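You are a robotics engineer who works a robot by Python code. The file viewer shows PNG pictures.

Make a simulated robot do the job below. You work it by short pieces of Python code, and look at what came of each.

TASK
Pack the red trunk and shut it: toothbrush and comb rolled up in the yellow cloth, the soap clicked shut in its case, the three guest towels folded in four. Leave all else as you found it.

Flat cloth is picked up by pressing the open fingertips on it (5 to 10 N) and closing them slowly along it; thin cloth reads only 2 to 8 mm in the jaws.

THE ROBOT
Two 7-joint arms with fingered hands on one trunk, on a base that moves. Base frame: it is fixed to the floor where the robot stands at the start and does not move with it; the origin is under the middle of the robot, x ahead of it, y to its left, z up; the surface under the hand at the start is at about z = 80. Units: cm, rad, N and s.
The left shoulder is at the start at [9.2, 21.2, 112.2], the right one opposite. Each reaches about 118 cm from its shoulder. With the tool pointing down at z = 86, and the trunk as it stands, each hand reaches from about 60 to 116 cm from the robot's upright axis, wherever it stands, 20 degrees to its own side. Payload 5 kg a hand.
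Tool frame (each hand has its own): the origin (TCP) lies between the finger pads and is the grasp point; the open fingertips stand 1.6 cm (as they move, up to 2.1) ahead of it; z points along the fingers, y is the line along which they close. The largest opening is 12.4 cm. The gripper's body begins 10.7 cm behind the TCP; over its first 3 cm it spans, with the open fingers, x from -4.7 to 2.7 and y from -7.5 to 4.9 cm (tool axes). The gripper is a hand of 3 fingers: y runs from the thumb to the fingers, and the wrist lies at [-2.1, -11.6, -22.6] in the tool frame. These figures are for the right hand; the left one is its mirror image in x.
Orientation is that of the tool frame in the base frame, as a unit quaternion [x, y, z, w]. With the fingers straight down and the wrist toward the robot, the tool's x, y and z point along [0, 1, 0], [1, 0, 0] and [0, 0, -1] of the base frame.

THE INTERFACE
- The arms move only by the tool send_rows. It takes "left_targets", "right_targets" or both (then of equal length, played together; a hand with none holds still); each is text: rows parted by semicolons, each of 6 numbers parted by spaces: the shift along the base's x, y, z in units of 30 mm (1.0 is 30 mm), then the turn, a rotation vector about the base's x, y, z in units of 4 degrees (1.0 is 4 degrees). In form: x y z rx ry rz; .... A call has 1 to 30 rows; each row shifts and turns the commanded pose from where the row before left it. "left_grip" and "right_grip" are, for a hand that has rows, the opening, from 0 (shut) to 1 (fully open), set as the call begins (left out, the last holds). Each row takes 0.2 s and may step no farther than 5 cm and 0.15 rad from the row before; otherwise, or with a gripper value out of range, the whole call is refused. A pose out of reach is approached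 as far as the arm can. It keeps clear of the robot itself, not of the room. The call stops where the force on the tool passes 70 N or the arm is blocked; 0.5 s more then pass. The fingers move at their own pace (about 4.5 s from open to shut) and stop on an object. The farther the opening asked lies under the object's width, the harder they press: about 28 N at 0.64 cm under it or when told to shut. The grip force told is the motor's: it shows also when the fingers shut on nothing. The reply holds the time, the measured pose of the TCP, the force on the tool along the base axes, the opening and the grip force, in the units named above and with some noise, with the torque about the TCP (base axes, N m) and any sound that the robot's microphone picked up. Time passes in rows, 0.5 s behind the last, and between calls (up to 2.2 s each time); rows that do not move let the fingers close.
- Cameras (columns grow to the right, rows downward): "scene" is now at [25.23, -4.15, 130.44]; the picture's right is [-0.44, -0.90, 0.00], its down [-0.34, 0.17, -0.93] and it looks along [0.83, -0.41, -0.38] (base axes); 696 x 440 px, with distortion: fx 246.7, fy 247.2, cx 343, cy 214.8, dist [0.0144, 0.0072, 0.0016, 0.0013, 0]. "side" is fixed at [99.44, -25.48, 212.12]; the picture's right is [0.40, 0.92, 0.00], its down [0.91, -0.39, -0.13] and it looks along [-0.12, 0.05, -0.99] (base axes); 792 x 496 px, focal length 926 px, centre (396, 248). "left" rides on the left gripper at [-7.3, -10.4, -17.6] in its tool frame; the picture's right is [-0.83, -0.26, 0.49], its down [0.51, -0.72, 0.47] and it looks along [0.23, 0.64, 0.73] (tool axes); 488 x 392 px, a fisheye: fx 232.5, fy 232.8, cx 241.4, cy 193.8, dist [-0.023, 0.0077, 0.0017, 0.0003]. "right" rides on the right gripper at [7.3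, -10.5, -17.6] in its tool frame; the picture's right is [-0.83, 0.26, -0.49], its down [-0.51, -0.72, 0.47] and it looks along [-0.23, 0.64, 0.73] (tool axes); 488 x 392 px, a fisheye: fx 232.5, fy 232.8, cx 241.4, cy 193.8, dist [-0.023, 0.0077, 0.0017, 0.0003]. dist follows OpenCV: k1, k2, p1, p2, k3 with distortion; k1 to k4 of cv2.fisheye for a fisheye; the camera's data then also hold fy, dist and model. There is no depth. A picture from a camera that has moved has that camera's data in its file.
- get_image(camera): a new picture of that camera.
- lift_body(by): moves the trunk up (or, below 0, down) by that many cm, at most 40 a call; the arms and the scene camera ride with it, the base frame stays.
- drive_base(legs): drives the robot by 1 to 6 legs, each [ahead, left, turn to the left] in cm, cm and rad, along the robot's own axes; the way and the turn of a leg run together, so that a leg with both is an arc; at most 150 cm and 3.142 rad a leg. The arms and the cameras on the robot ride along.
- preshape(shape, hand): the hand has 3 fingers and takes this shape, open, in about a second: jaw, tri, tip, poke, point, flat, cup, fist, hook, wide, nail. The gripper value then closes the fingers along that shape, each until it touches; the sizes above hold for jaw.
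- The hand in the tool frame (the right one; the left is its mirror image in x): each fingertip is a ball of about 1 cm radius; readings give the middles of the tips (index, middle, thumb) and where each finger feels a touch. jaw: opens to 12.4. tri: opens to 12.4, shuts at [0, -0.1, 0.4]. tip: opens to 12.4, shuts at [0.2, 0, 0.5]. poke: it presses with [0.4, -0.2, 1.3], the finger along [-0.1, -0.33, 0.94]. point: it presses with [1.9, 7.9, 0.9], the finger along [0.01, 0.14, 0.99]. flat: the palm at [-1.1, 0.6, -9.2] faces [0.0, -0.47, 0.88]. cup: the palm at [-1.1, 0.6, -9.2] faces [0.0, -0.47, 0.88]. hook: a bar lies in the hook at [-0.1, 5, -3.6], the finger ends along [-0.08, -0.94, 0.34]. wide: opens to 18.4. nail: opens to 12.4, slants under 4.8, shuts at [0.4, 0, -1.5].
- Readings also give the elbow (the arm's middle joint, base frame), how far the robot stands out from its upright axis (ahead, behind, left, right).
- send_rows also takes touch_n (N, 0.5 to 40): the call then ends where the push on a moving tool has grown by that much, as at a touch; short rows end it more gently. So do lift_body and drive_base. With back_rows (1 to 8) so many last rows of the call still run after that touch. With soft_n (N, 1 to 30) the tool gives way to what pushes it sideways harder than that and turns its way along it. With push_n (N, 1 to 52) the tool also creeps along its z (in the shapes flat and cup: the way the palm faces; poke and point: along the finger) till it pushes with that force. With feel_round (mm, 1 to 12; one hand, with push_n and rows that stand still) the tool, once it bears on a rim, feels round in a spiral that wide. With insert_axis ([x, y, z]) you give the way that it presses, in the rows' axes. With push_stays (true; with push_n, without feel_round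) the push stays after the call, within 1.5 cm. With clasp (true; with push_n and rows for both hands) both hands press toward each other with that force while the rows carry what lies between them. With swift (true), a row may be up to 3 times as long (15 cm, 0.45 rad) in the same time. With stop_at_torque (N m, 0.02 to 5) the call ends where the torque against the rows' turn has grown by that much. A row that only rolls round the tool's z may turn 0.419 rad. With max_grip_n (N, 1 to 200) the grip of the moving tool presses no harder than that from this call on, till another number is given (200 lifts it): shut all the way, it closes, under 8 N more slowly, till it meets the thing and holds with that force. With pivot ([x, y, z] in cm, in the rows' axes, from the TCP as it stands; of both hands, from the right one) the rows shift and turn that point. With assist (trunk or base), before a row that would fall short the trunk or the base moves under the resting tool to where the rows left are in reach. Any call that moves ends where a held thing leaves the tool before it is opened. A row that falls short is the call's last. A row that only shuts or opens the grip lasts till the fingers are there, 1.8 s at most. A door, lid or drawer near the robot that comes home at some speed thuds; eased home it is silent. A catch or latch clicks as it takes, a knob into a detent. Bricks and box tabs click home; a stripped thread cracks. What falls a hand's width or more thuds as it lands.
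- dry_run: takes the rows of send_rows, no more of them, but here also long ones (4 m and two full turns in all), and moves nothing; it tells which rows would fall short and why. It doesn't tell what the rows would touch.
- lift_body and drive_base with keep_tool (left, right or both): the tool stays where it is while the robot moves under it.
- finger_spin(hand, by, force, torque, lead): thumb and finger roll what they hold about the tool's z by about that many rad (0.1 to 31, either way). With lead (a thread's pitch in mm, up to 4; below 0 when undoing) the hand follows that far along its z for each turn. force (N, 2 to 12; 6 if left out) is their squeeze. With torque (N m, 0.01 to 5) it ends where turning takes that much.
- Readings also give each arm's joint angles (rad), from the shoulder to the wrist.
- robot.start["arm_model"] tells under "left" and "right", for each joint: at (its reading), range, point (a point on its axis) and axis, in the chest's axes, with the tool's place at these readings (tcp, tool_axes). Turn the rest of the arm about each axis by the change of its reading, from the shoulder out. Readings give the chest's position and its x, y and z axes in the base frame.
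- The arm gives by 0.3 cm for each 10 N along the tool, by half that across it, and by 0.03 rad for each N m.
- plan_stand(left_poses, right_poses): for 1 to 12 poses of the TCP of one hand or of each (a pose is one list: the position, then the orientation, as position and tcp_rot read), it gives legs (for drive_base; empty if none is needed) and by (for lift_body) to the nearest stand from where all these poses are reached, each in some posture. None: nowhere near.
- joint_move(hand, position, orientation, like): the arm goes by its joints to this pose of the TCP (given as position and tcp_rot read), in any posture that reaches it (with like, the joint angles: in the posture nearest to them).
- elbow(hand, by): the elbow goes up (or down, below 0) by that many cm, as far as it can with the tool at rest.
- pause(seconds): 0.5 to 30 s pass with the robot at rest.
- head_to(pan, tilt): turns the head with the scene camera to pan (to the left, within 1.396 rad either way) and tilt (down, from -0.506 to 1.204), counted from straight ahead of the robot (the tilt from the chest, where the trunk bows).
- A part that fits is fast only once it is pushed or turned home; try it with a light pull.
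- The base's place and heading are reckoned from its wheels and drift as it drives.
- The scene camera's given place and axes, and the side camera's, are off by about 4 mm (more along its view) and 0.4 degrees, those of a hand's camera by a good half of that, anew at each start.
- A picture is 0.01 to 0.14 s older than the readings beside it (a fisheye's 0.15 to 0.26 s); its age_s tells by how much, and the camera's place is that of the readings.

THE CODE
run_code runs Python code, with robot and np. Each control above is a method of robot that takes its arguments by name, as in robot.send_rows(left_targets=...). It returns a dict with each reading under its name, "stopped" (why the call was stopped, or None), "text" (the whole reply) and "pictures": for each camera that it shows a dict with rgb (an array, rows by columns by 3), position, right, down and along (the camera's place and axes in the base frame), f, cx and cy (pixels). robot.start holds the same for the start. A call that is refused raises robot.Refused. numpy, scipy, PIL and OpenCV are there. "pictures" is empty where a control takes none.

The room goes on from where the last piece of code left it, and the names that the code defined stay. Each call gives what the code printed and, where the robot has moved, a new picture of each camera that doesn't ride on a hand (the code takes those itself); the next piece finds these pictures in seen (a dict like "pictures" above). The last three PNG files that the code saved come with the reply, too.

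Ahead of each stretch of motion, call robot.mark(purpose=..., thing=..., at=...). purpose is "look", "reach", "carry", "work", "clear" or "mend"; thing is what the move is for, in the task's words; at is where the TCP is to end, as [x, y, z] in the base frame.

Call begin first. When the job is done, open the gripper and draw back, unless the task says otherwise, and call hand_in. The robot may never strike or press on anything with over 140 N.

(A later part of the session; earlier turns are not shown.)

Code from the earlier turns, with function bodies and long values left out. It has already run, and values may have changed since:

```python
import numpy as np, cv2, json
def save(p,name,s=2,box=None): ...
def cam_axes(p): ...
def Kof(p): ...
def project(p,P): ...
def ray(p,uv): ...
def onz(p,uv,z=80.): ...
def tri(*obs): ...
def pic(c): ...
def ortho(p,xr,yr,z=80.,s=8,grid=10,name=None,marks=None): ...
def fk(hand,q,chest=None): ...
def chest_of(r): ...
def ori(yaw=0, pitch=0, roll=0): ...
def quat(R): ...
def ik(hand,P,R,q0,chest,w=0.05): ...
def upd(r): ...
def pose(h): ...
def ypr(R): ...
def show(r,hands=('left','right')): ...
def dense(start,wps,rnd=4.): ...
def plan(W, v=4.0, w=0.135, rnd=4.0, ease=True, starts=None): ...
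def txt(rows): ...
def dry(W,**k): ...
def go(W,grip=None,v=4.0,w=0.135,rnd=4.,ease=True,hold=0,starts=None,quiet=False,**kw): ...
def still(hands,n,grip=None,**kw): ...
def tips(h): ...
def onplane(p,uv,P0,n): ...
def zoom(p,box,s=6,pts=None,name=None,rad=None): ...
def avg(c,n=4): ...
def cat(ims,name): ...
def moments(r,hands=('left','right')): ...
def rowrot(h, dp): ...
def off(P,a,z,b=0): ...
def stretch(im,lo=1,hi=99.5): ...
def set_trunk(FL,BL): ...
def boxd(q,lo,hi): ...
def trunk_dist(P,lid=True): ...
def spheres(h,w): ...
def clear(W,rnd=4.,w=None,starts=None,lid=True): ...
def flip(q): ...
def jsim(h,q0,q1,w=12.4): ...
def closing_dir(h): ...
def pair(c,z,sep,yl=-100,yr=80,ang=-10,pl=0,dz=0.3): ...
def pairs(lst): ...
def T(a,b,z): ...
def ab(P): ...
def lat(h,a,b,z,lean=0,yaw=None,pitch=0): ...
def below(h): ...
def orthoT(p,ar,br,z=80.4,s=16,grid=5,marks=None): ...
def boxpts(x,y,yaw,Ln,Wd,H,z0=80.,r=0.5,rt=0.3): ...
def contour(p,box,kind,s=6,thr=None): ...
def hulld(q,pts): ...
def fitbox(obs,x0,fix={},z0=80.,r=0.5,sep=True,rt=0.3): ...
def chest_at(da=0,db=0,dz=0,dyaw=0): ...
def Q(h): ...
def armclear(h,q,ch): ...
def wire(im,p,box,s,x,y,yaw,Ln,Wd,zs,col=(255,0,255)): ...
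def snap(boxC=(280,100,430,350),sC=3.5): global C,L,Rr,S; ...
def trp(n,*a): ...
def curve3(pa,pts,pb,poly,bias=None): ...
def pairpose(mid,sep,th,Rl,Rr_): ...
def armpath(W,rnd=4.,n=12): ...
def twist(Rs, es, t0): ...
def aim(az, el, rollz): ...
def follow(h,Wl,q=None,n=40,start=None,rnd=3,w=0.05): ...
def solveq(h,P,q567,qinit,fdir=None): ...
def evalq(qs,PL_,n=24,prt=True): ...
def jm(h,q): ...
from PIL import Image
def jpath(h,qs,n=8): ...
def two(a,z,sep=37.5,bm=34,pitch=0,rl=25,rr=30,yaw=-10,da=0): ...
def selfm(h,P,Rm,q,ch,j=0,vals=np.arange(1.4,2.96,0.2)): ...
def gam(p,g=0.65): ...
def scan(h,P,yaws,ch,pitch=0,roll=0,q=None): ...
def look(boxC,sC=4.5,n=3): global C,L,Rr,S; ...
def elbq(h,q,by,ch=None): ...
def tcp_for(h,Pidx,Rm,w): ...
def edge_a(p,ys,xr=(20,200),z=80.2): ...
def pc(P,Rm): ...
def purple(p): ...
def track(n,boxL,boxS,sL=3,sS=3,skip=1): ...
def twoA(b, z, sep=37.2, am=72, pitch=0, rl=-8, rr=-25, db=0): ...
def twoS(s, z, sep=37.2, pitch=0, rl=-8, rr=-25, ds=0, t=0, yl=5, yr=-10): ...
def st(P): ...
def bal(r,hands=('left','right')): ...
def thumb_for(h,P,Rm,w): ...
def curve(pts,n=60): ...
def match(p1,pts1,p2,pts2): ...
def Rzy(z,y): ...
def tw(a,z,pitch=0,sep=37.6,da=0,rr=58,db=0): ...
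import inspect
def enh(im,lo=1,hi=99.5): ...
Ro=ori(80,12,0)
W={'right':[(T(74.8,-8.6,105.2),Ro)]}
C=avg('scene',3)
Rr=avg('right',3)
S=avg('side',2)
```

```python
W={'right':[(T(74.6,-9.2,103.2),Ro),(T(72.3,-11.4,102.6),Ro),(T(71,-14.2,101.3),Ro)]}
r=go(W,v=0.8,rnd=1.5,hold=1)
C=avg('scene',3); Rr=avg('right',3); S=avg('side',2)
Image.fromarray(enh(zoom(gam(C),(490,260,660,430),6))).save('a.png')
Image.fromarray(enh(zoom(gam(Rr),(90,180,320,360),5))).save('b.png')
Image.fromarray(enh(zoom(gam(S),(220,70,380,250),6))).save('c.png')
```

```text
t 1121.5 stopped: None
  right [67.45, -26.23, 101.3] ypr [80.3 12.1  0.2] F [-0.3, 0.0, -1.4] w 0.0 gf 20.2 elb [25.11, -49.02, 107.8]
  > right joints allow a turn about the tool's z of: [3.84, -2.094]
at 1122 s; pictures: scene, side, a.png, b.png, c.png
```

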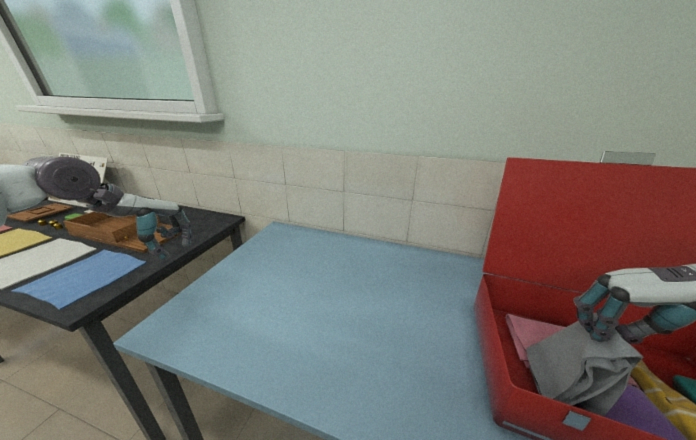

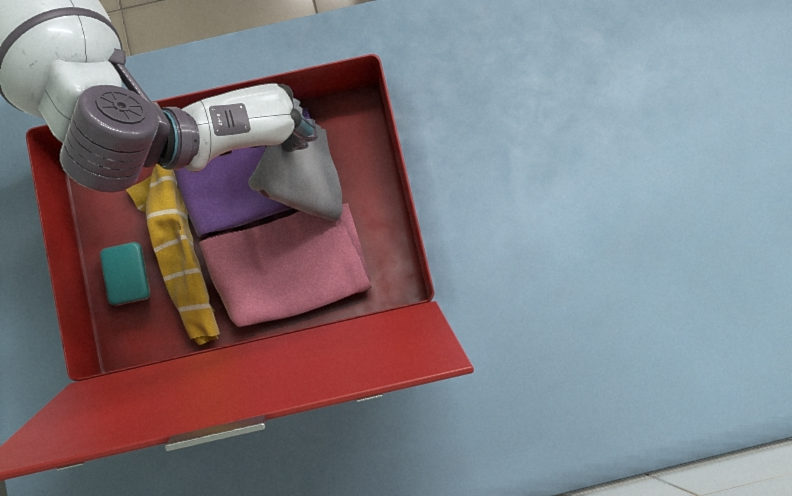

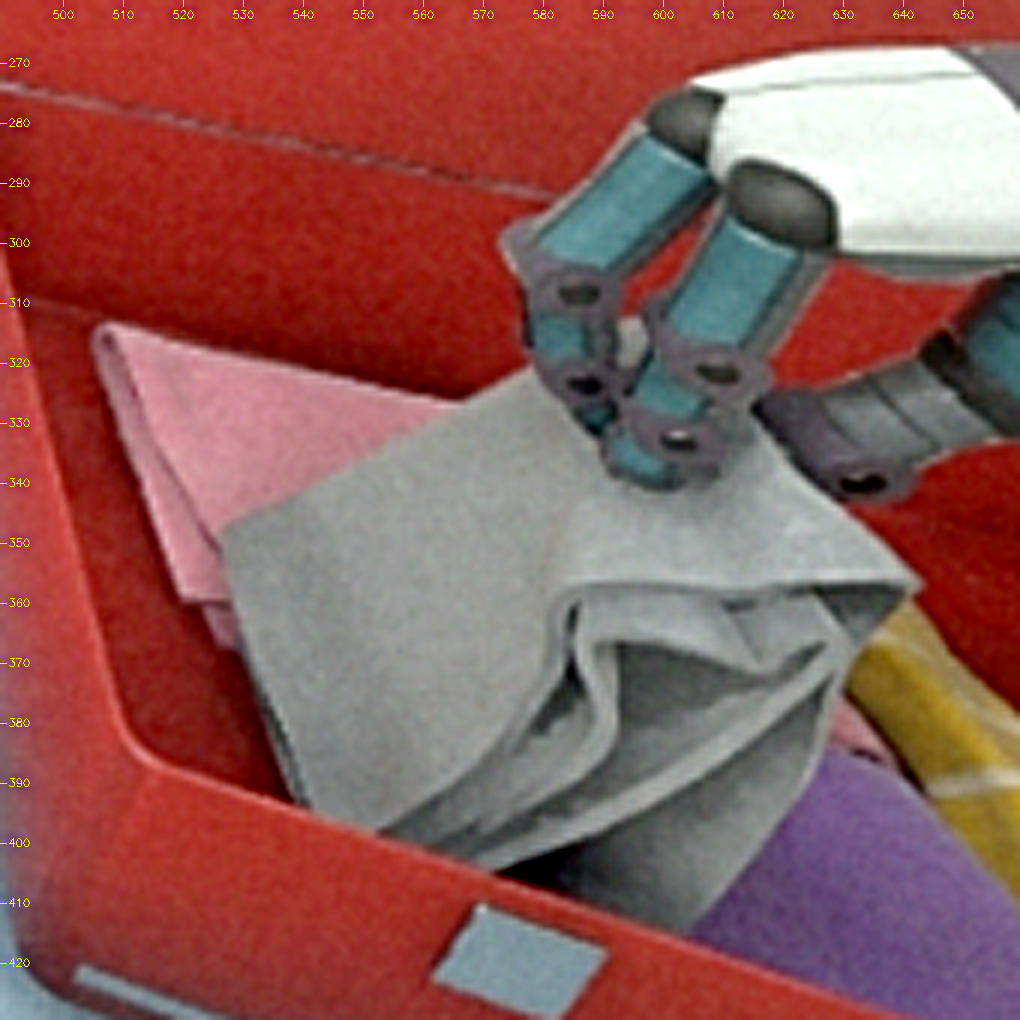

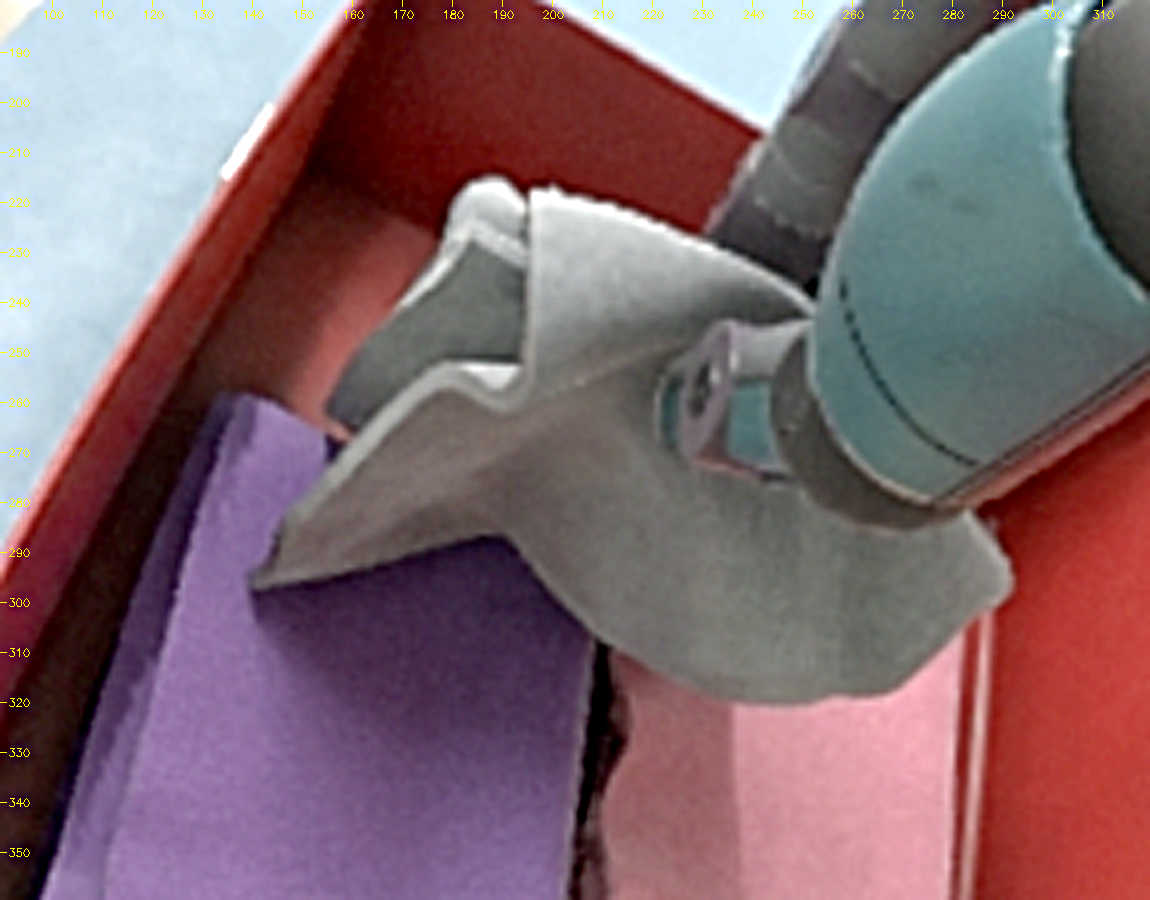

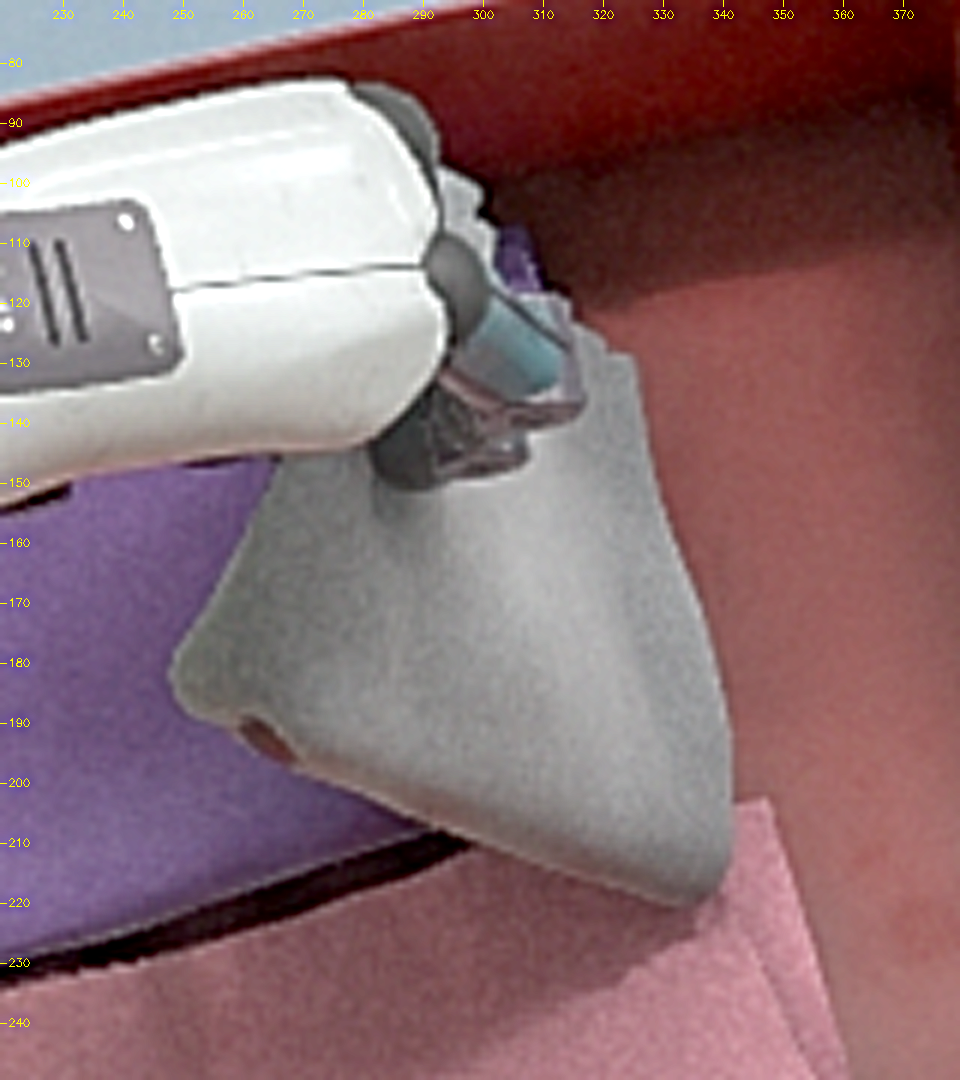

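```python
for uv in [(139,297),(190,287),(155,262)]:
    print(uv)
    for z in [82,83,84,86]:
        P=np.ravel(onz(Rr,uv,z)); print('  ',z,ab(P),project(C,np.atleast_2d(P)).round(0),project(S,np.atleast_2d(P)).round(0))
W={'right':[(T(72,-17.8,101.0),Ro)]}
robot.mark(purpose='mend',thing='grey guest towel',at=T(71.5,-27,87.4).tolist())
r=go(W,v=0.8,rnd=1.5,hold=1)
C=avg('scene',3); Rr=avg('right',3); S=avg('side',2)
Image.fromarray(enh(zoom(gam(C),(510,270,680,440),6))).save('a.png')
Image.fromarray(enh(zoom(gam(Rr),(90,180,320,360),5))).save('b.png')
Image.fromarray(enh(zoom(gam(S),(200,70,360,250),6))).save('c.png')
```

```text
(139, 297)
   82 [ 65.7 -16.7] [[590. 428.]] [[277. 133.]]
   83 [ 65.7 -17. ] [[594. 426.]] [[274. 131.]]
   84 [ 65.6 -17.3] [[599. 425.]] [[271. 130.]]
   86 [ 65.5 -18. ] [[609. 421.]] [[264. 126.]]
(190, 287)
   82 [ 72.6 -11.1] [[540. 381.]] [[326. 170.]]
   83 [ 72.3 -11.6] [[545. 380.]] [[322. 167.]]
   84 [ 72.1 -12. ] [[550. 379.]] [[317. 165.]]
   86 [ 71.6 -13. ] [[559. 377.]] [[308. 160.]]
(155, 262)
   82 [65.7 -9.9] [[546. 412.]] [[323. 122.]]
   83 [ 65.6 -10.4] [[551. 411.]] [[319. 121.]]
   84 [ 65.6 -10.9] [[556. 410.]] [[315. 119.]]
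   86 [ 65.5 -12. ] [[567. 407.]] [[306. 117.]]
t 1123.5 stopped: None
  right [67.87, -30.04, 100.98] ypr [79.9 11.8  0. ] F [-0.4, 0.0, -1.6] w 0.0 gf 20.3 elb [24.7, -49.4, 108.58]
  > right joints allow a turn about the tool's z of: [3.84, -1.92]
at 1124 s; pictures: scene, side, a.png, b.png, c.png
```

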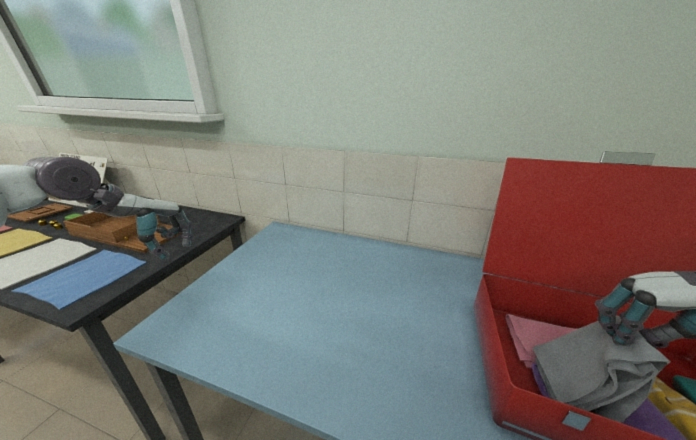

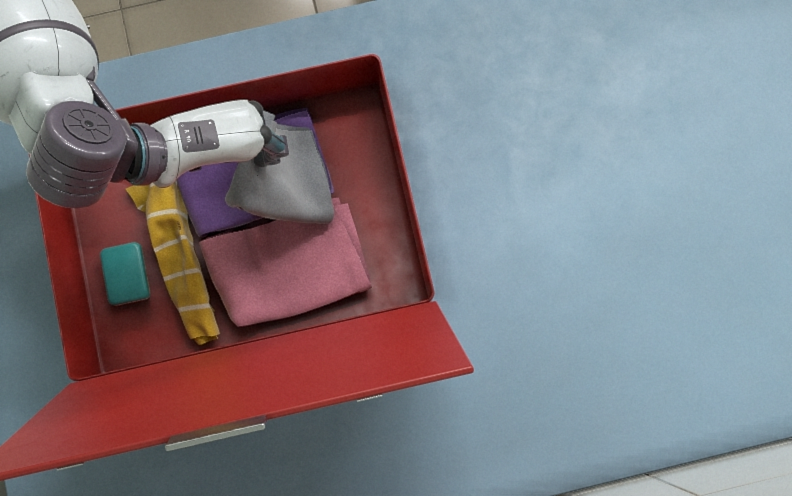

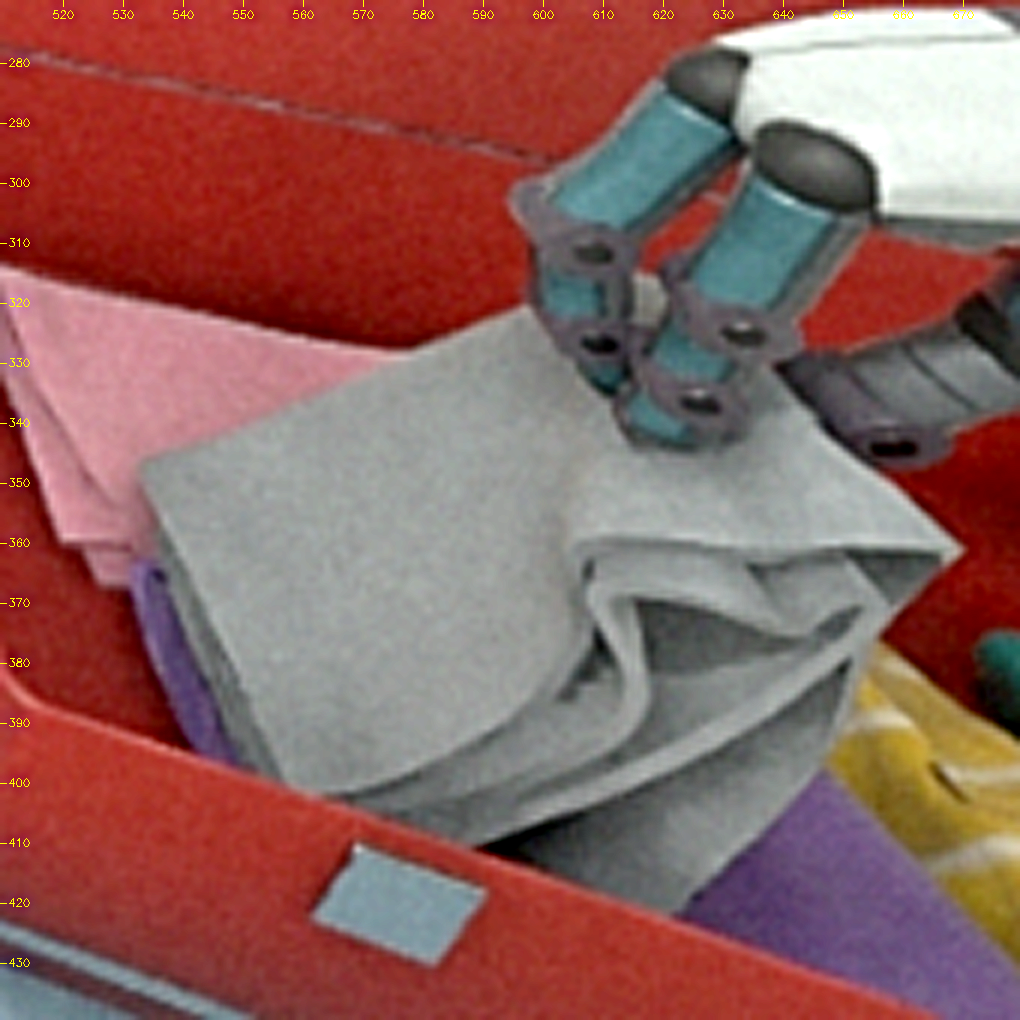

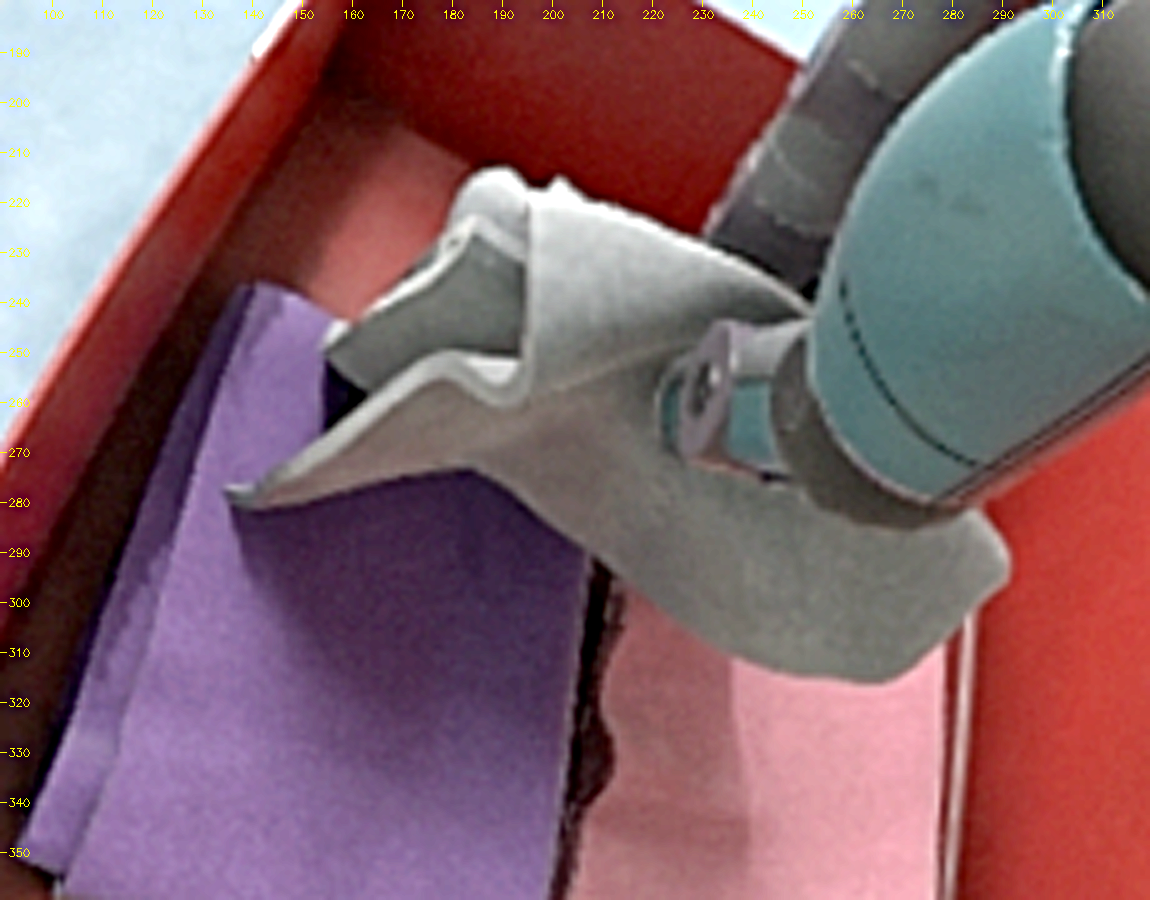

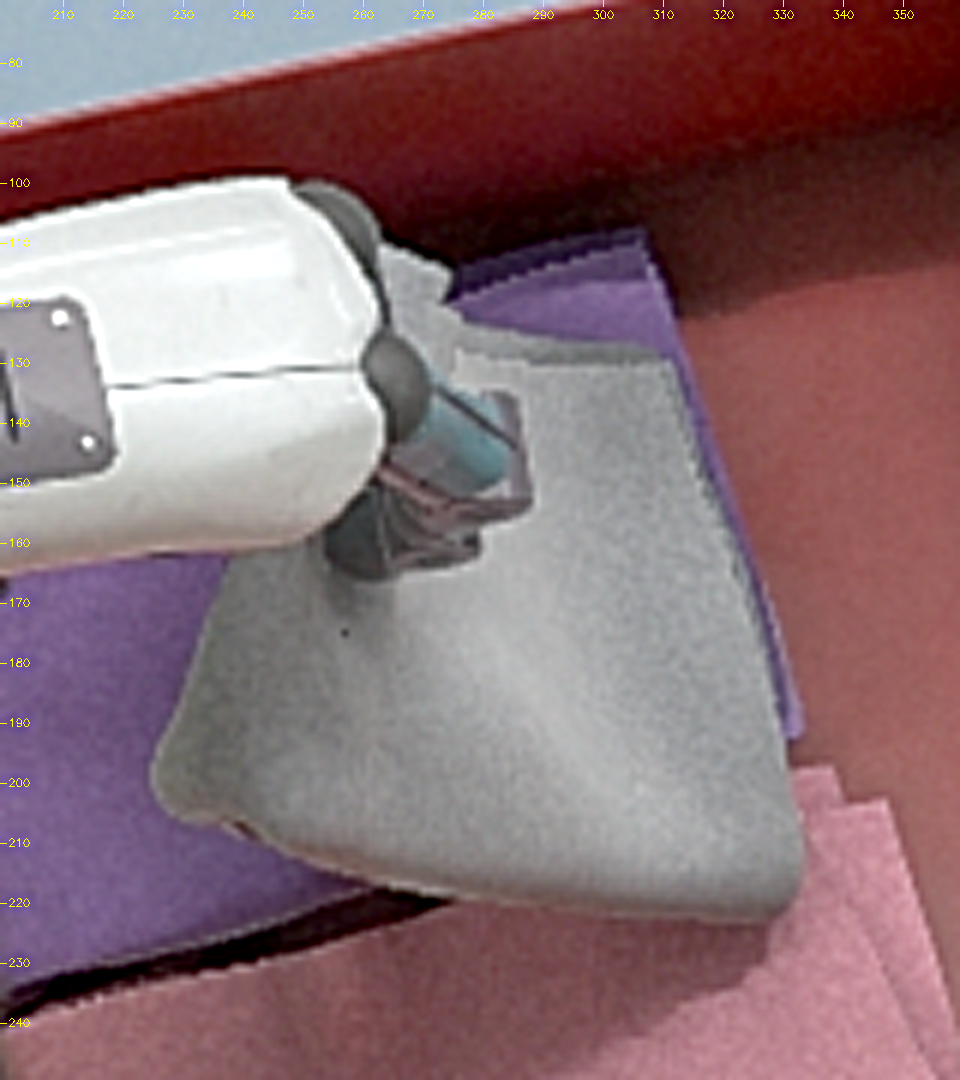

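```python
W={'right':[(T(72.3,-20.5,100.2),Ro),(T(72.2,-22.8,97.5),Ro)]}
r=go(W,v=0.9,rnd=1.5,hold=1)
C=avg('scene',3); Rr=avg('right',3); S=avg('side',2)
Image.fromarray(enh(zoom(gam(C),(526,270,696,440),6))).save('a.png')
Image.fromarray(enh(zoom(gam(Rr),(90,160,320,340),5))).save('b.png')
Image.fromarray(enh(zoom(gam(S),(190,70,350,250),6))).save('c.png')
```

```text
t 1126.2 stopped: None
  right [67.09, -35.04, 97.51] ypr [79.9 11.8 -0.1] F [0.0, -0.1, -1.2] w 0.0 gf 19.9 elb [23.01, -49.89, 108.1]
  > right joints allow a turn about the tool's z of: [4.014, -1.92]
at 1127 s; pictures: scene, side, a.png, b.png, c.png
```

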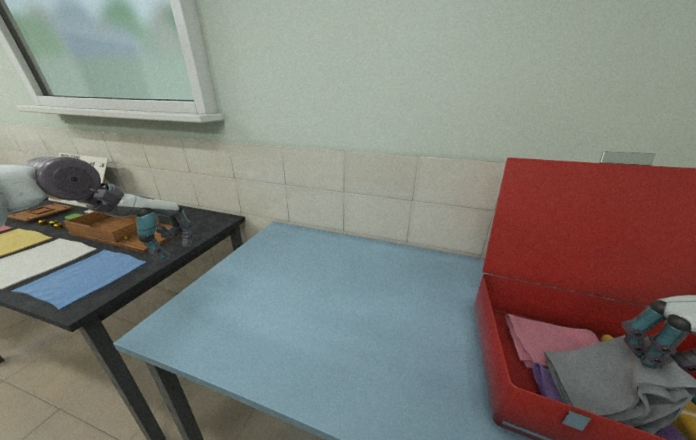

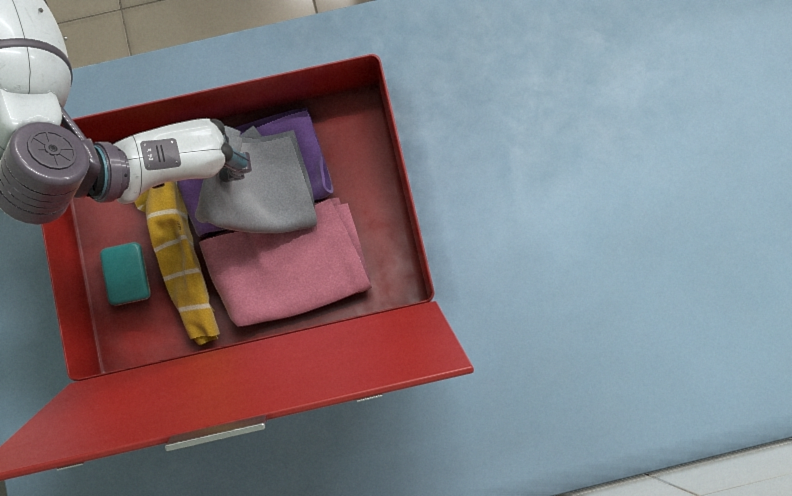

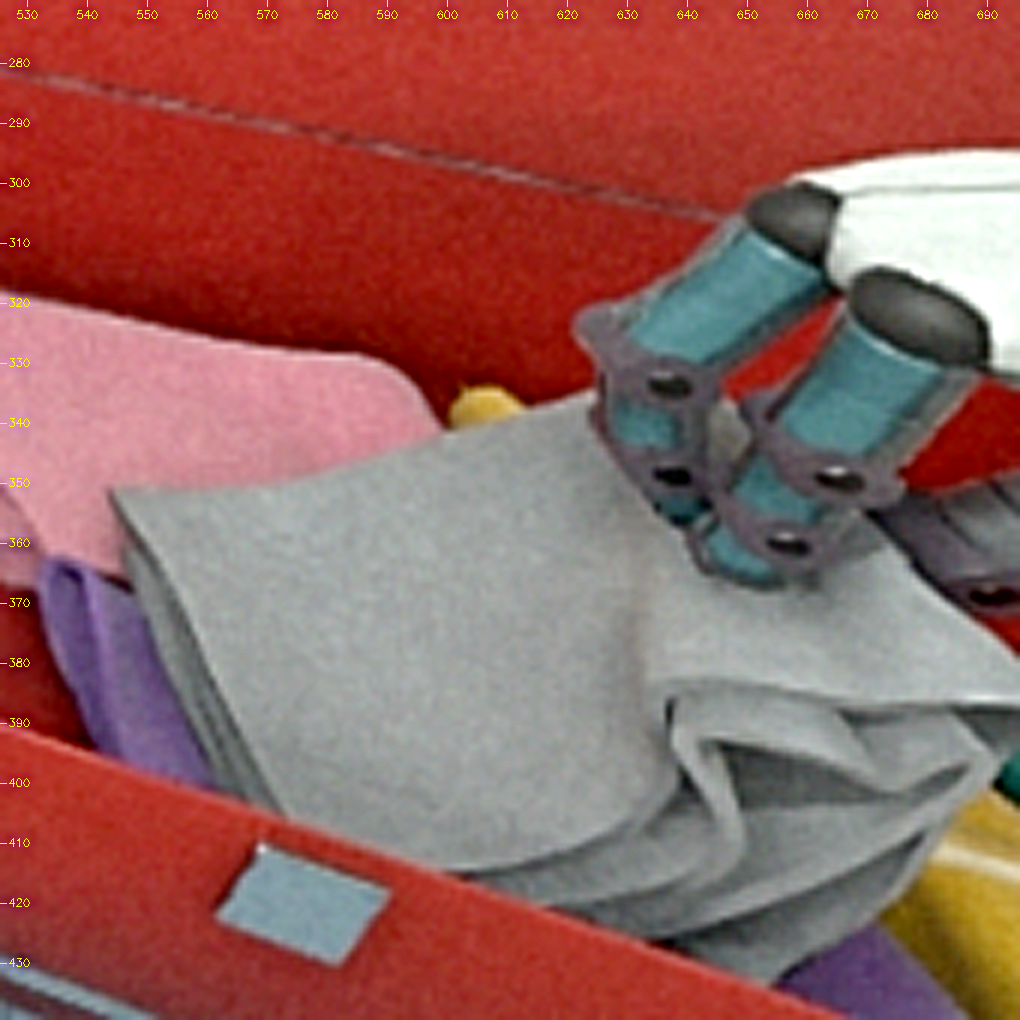

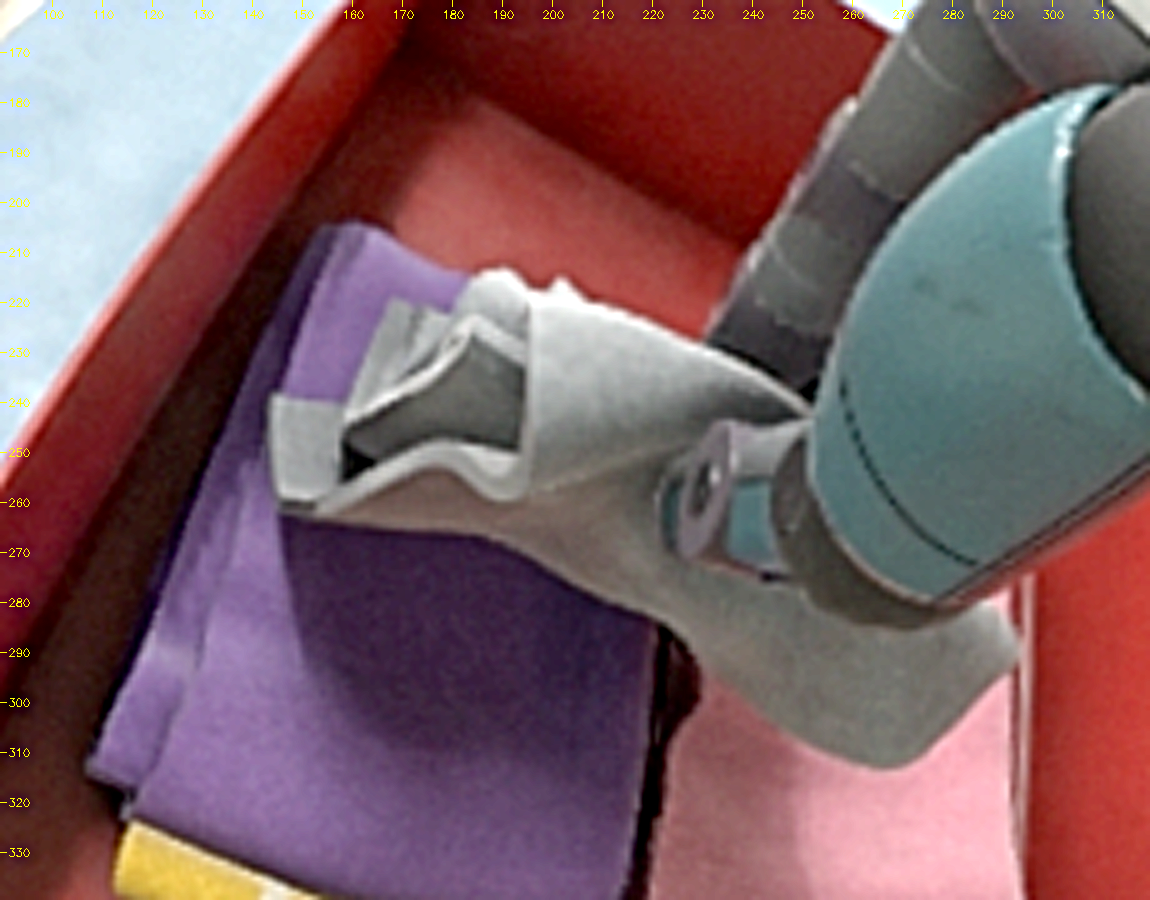

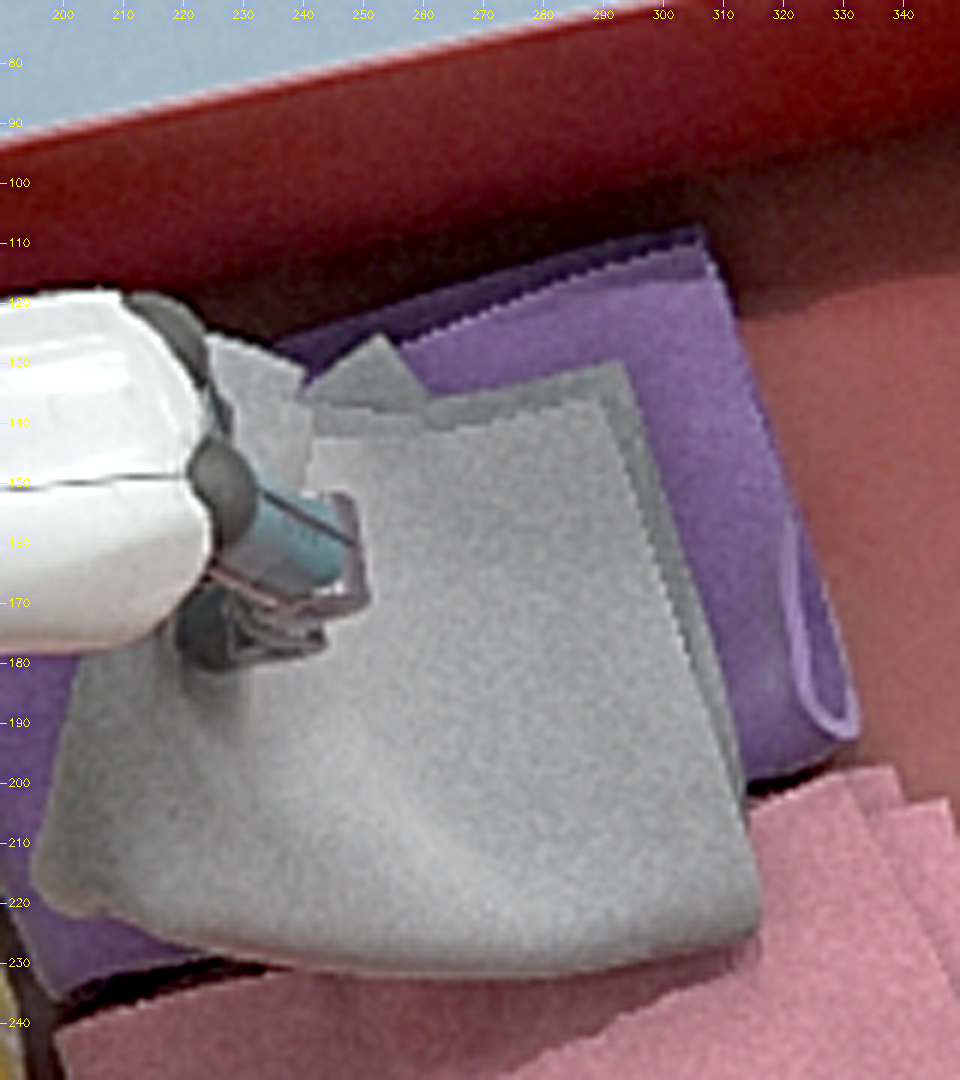

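```python
W={'right':[(T(72,-25.5,96),Ro),(T(71.8,-28.4,92),Ro),(T(71.7,-30.0,88.2),Ro)]}
print(clear(W),armpath(W))
robot.mark(purpose='carry',thing='grey guest towel',at=T(71.7,-30,88.2).tolist())
r=go(W,v=1.1,rnd=2,hold=1)
C=avg('scene',3); Rr=avg('right',3); S=avg('side',3)
Image.fromarray(enh(zoom(gam(C),(526,310,696,440),6))).save('a.png')
Image.fromarray(enh(zoom(gam(Rr),(120,130,340,340),5))).save('b.png')
Image.fromarray(enh(orthoT(S,(60,85),(-40,-6),z=84,s=30,grid=5))).save('c.png')
```

```text
{'right': (8.2, 10, 3.0)} {'right': (7.7, np.float64(3.0), 0.0, [21.0, -50.0, 106.0], [1.2, 1.1, -0.6, 1.3, 2.0, -1.6, -1.5])}
t 1129.5 stopped: None
  right [65.41, -41.95, 88.18] ypr [80.1 12.2 -0.2] F [-0.3, 0.0, -0.6] w 0.0 gf 20.3 elb [21.19, -49.81, 106.3]
  > right joints allow a turn about the tool's z of: [4.189, -1.745]
at 1130 s; pictures: scene, side, a.png, b.png, c.png
```

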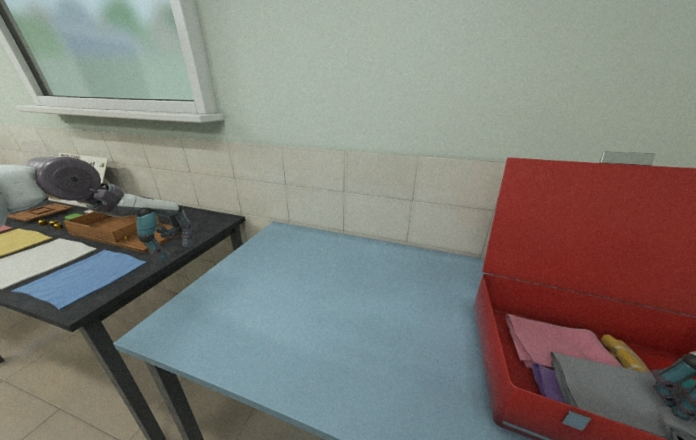

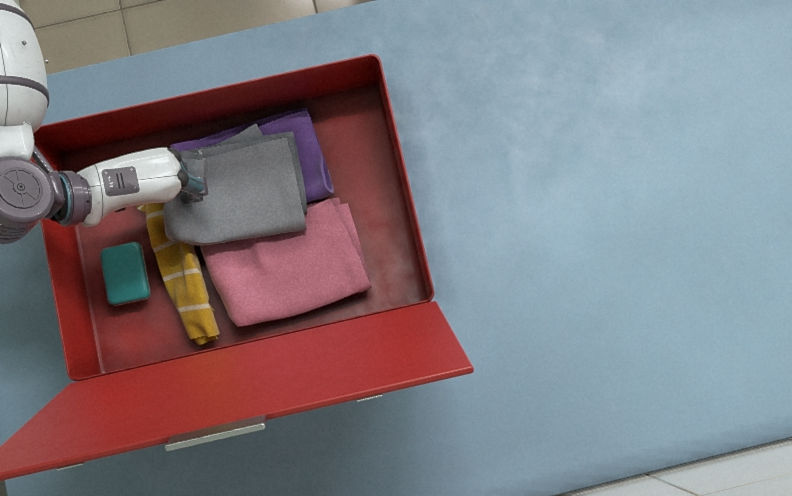

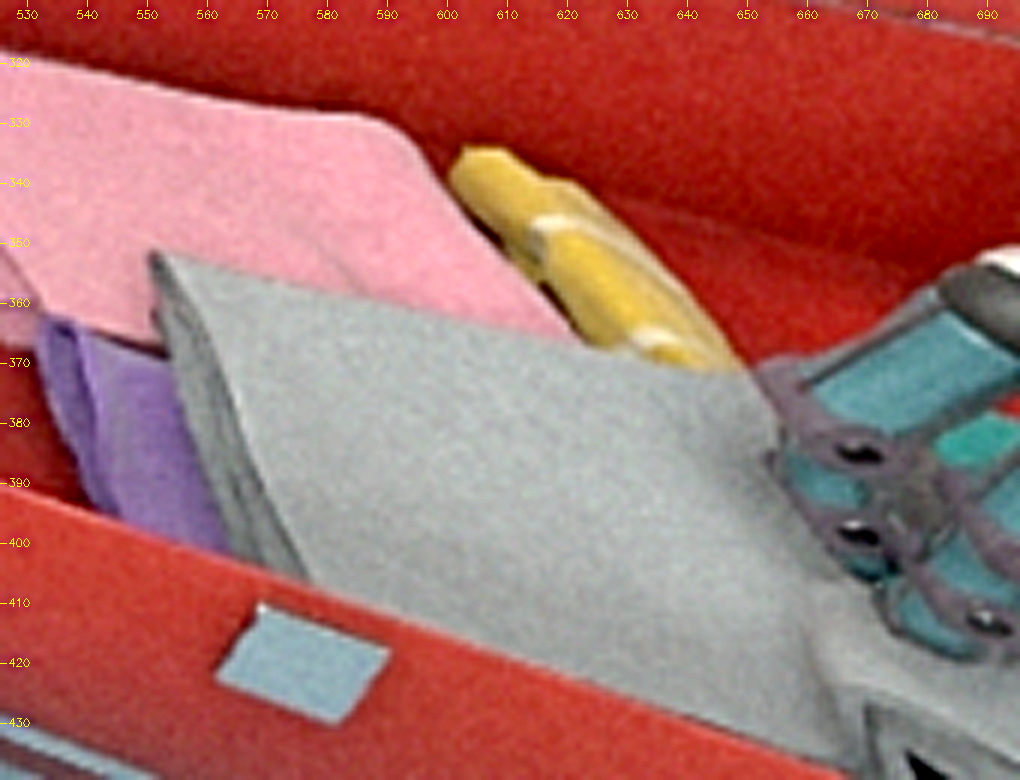

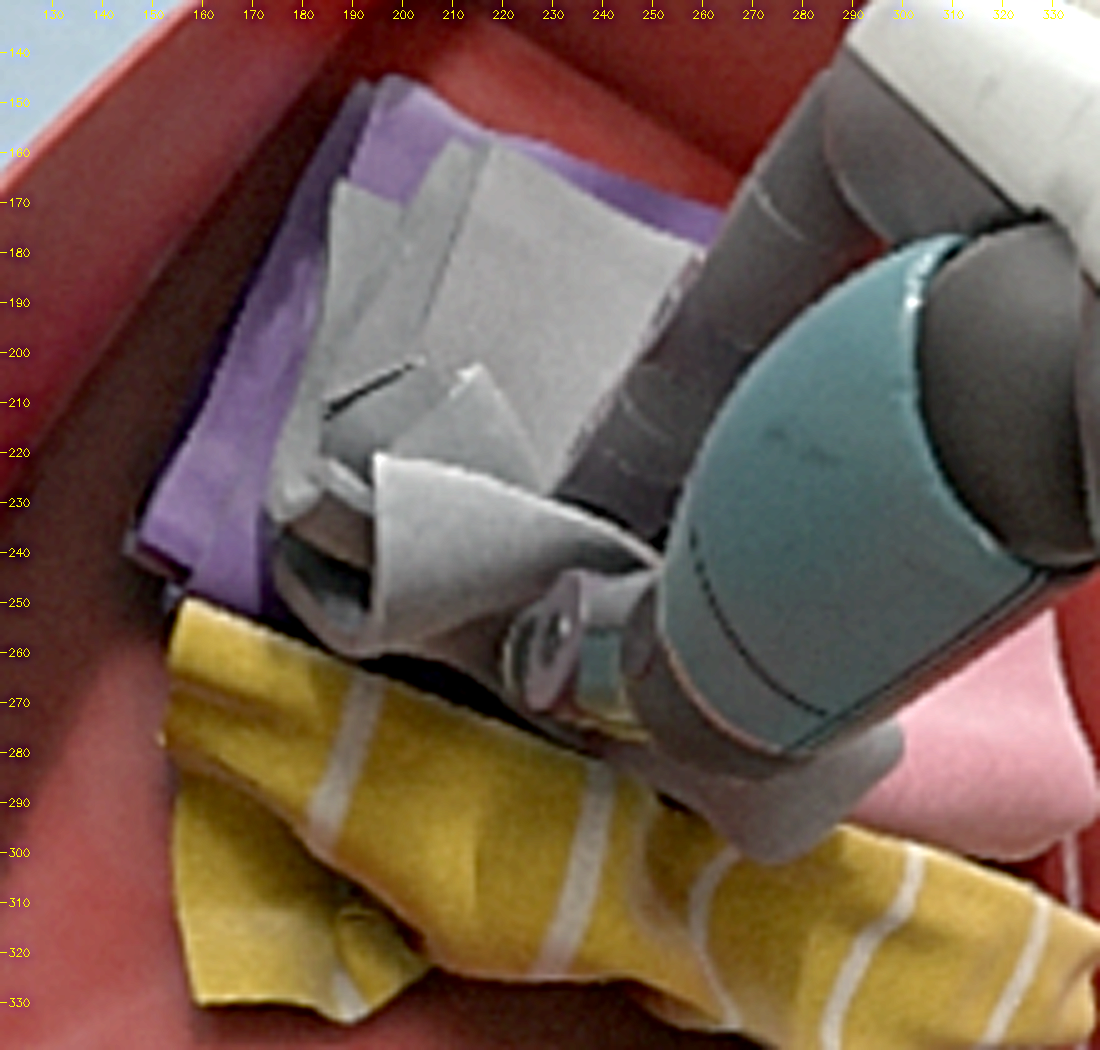

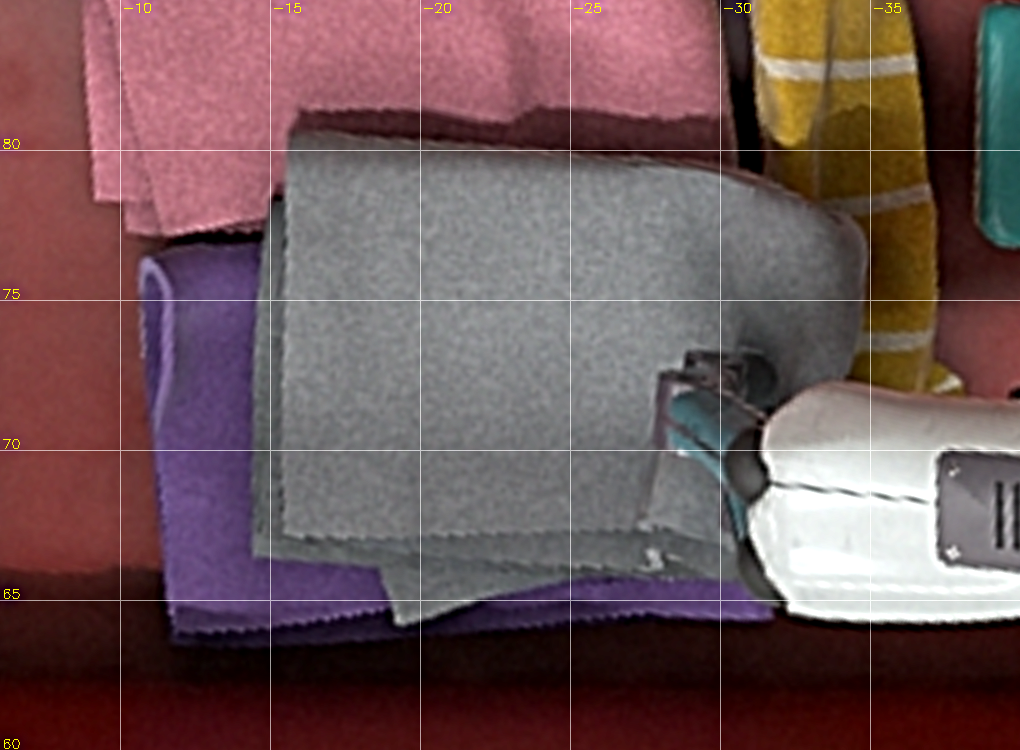

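```python
R2=ori(80,20,0)
W={'right':[(T(70.9,-31.2,86.7),R2)]}
print(clear(W),armpath(W)); 
robot.mark(purpose='carry',thing='grey guest towel',at=T(70.9,-31.2,86.7).tolist())
r=go(W,v=0.7,w=0.04,rnd=2,hold=1,touch_n=3)
C=avg('scene',3); Rr=avg('right',3); S=avg('side',3)
Image.fromarray(enh(zoom(gam(Rr),(120,130,340,340),5))).save('b.png')
Image.fromarray(enh(orthoT(S,(60,85),(-40,-6),z=84,s=30,grid=5))).save('c.png')
```

```text
{'right': (4.7, 14, 1.0)} {'right': (4.4, np.float64(1.0), 0.0, [21.0, -49.0, 105.0], [1.2, 1.1, -0.6, 1.2, 2.1, -1.6, -1.6])}
t 1131.1 stopped: None
  right [64.46, -43.07, 86.69] ypr [80.1 20.  -0. ] F [-0.3, 0.0, -0.5] w 0.0 gf 20.3 elb [20.8, -49.31, 104.89]
  > right joints allow a turn about the tool's z of: [4.363, -1.571]
at 1131 s; pictures: scene, side, b.png, c.png
```

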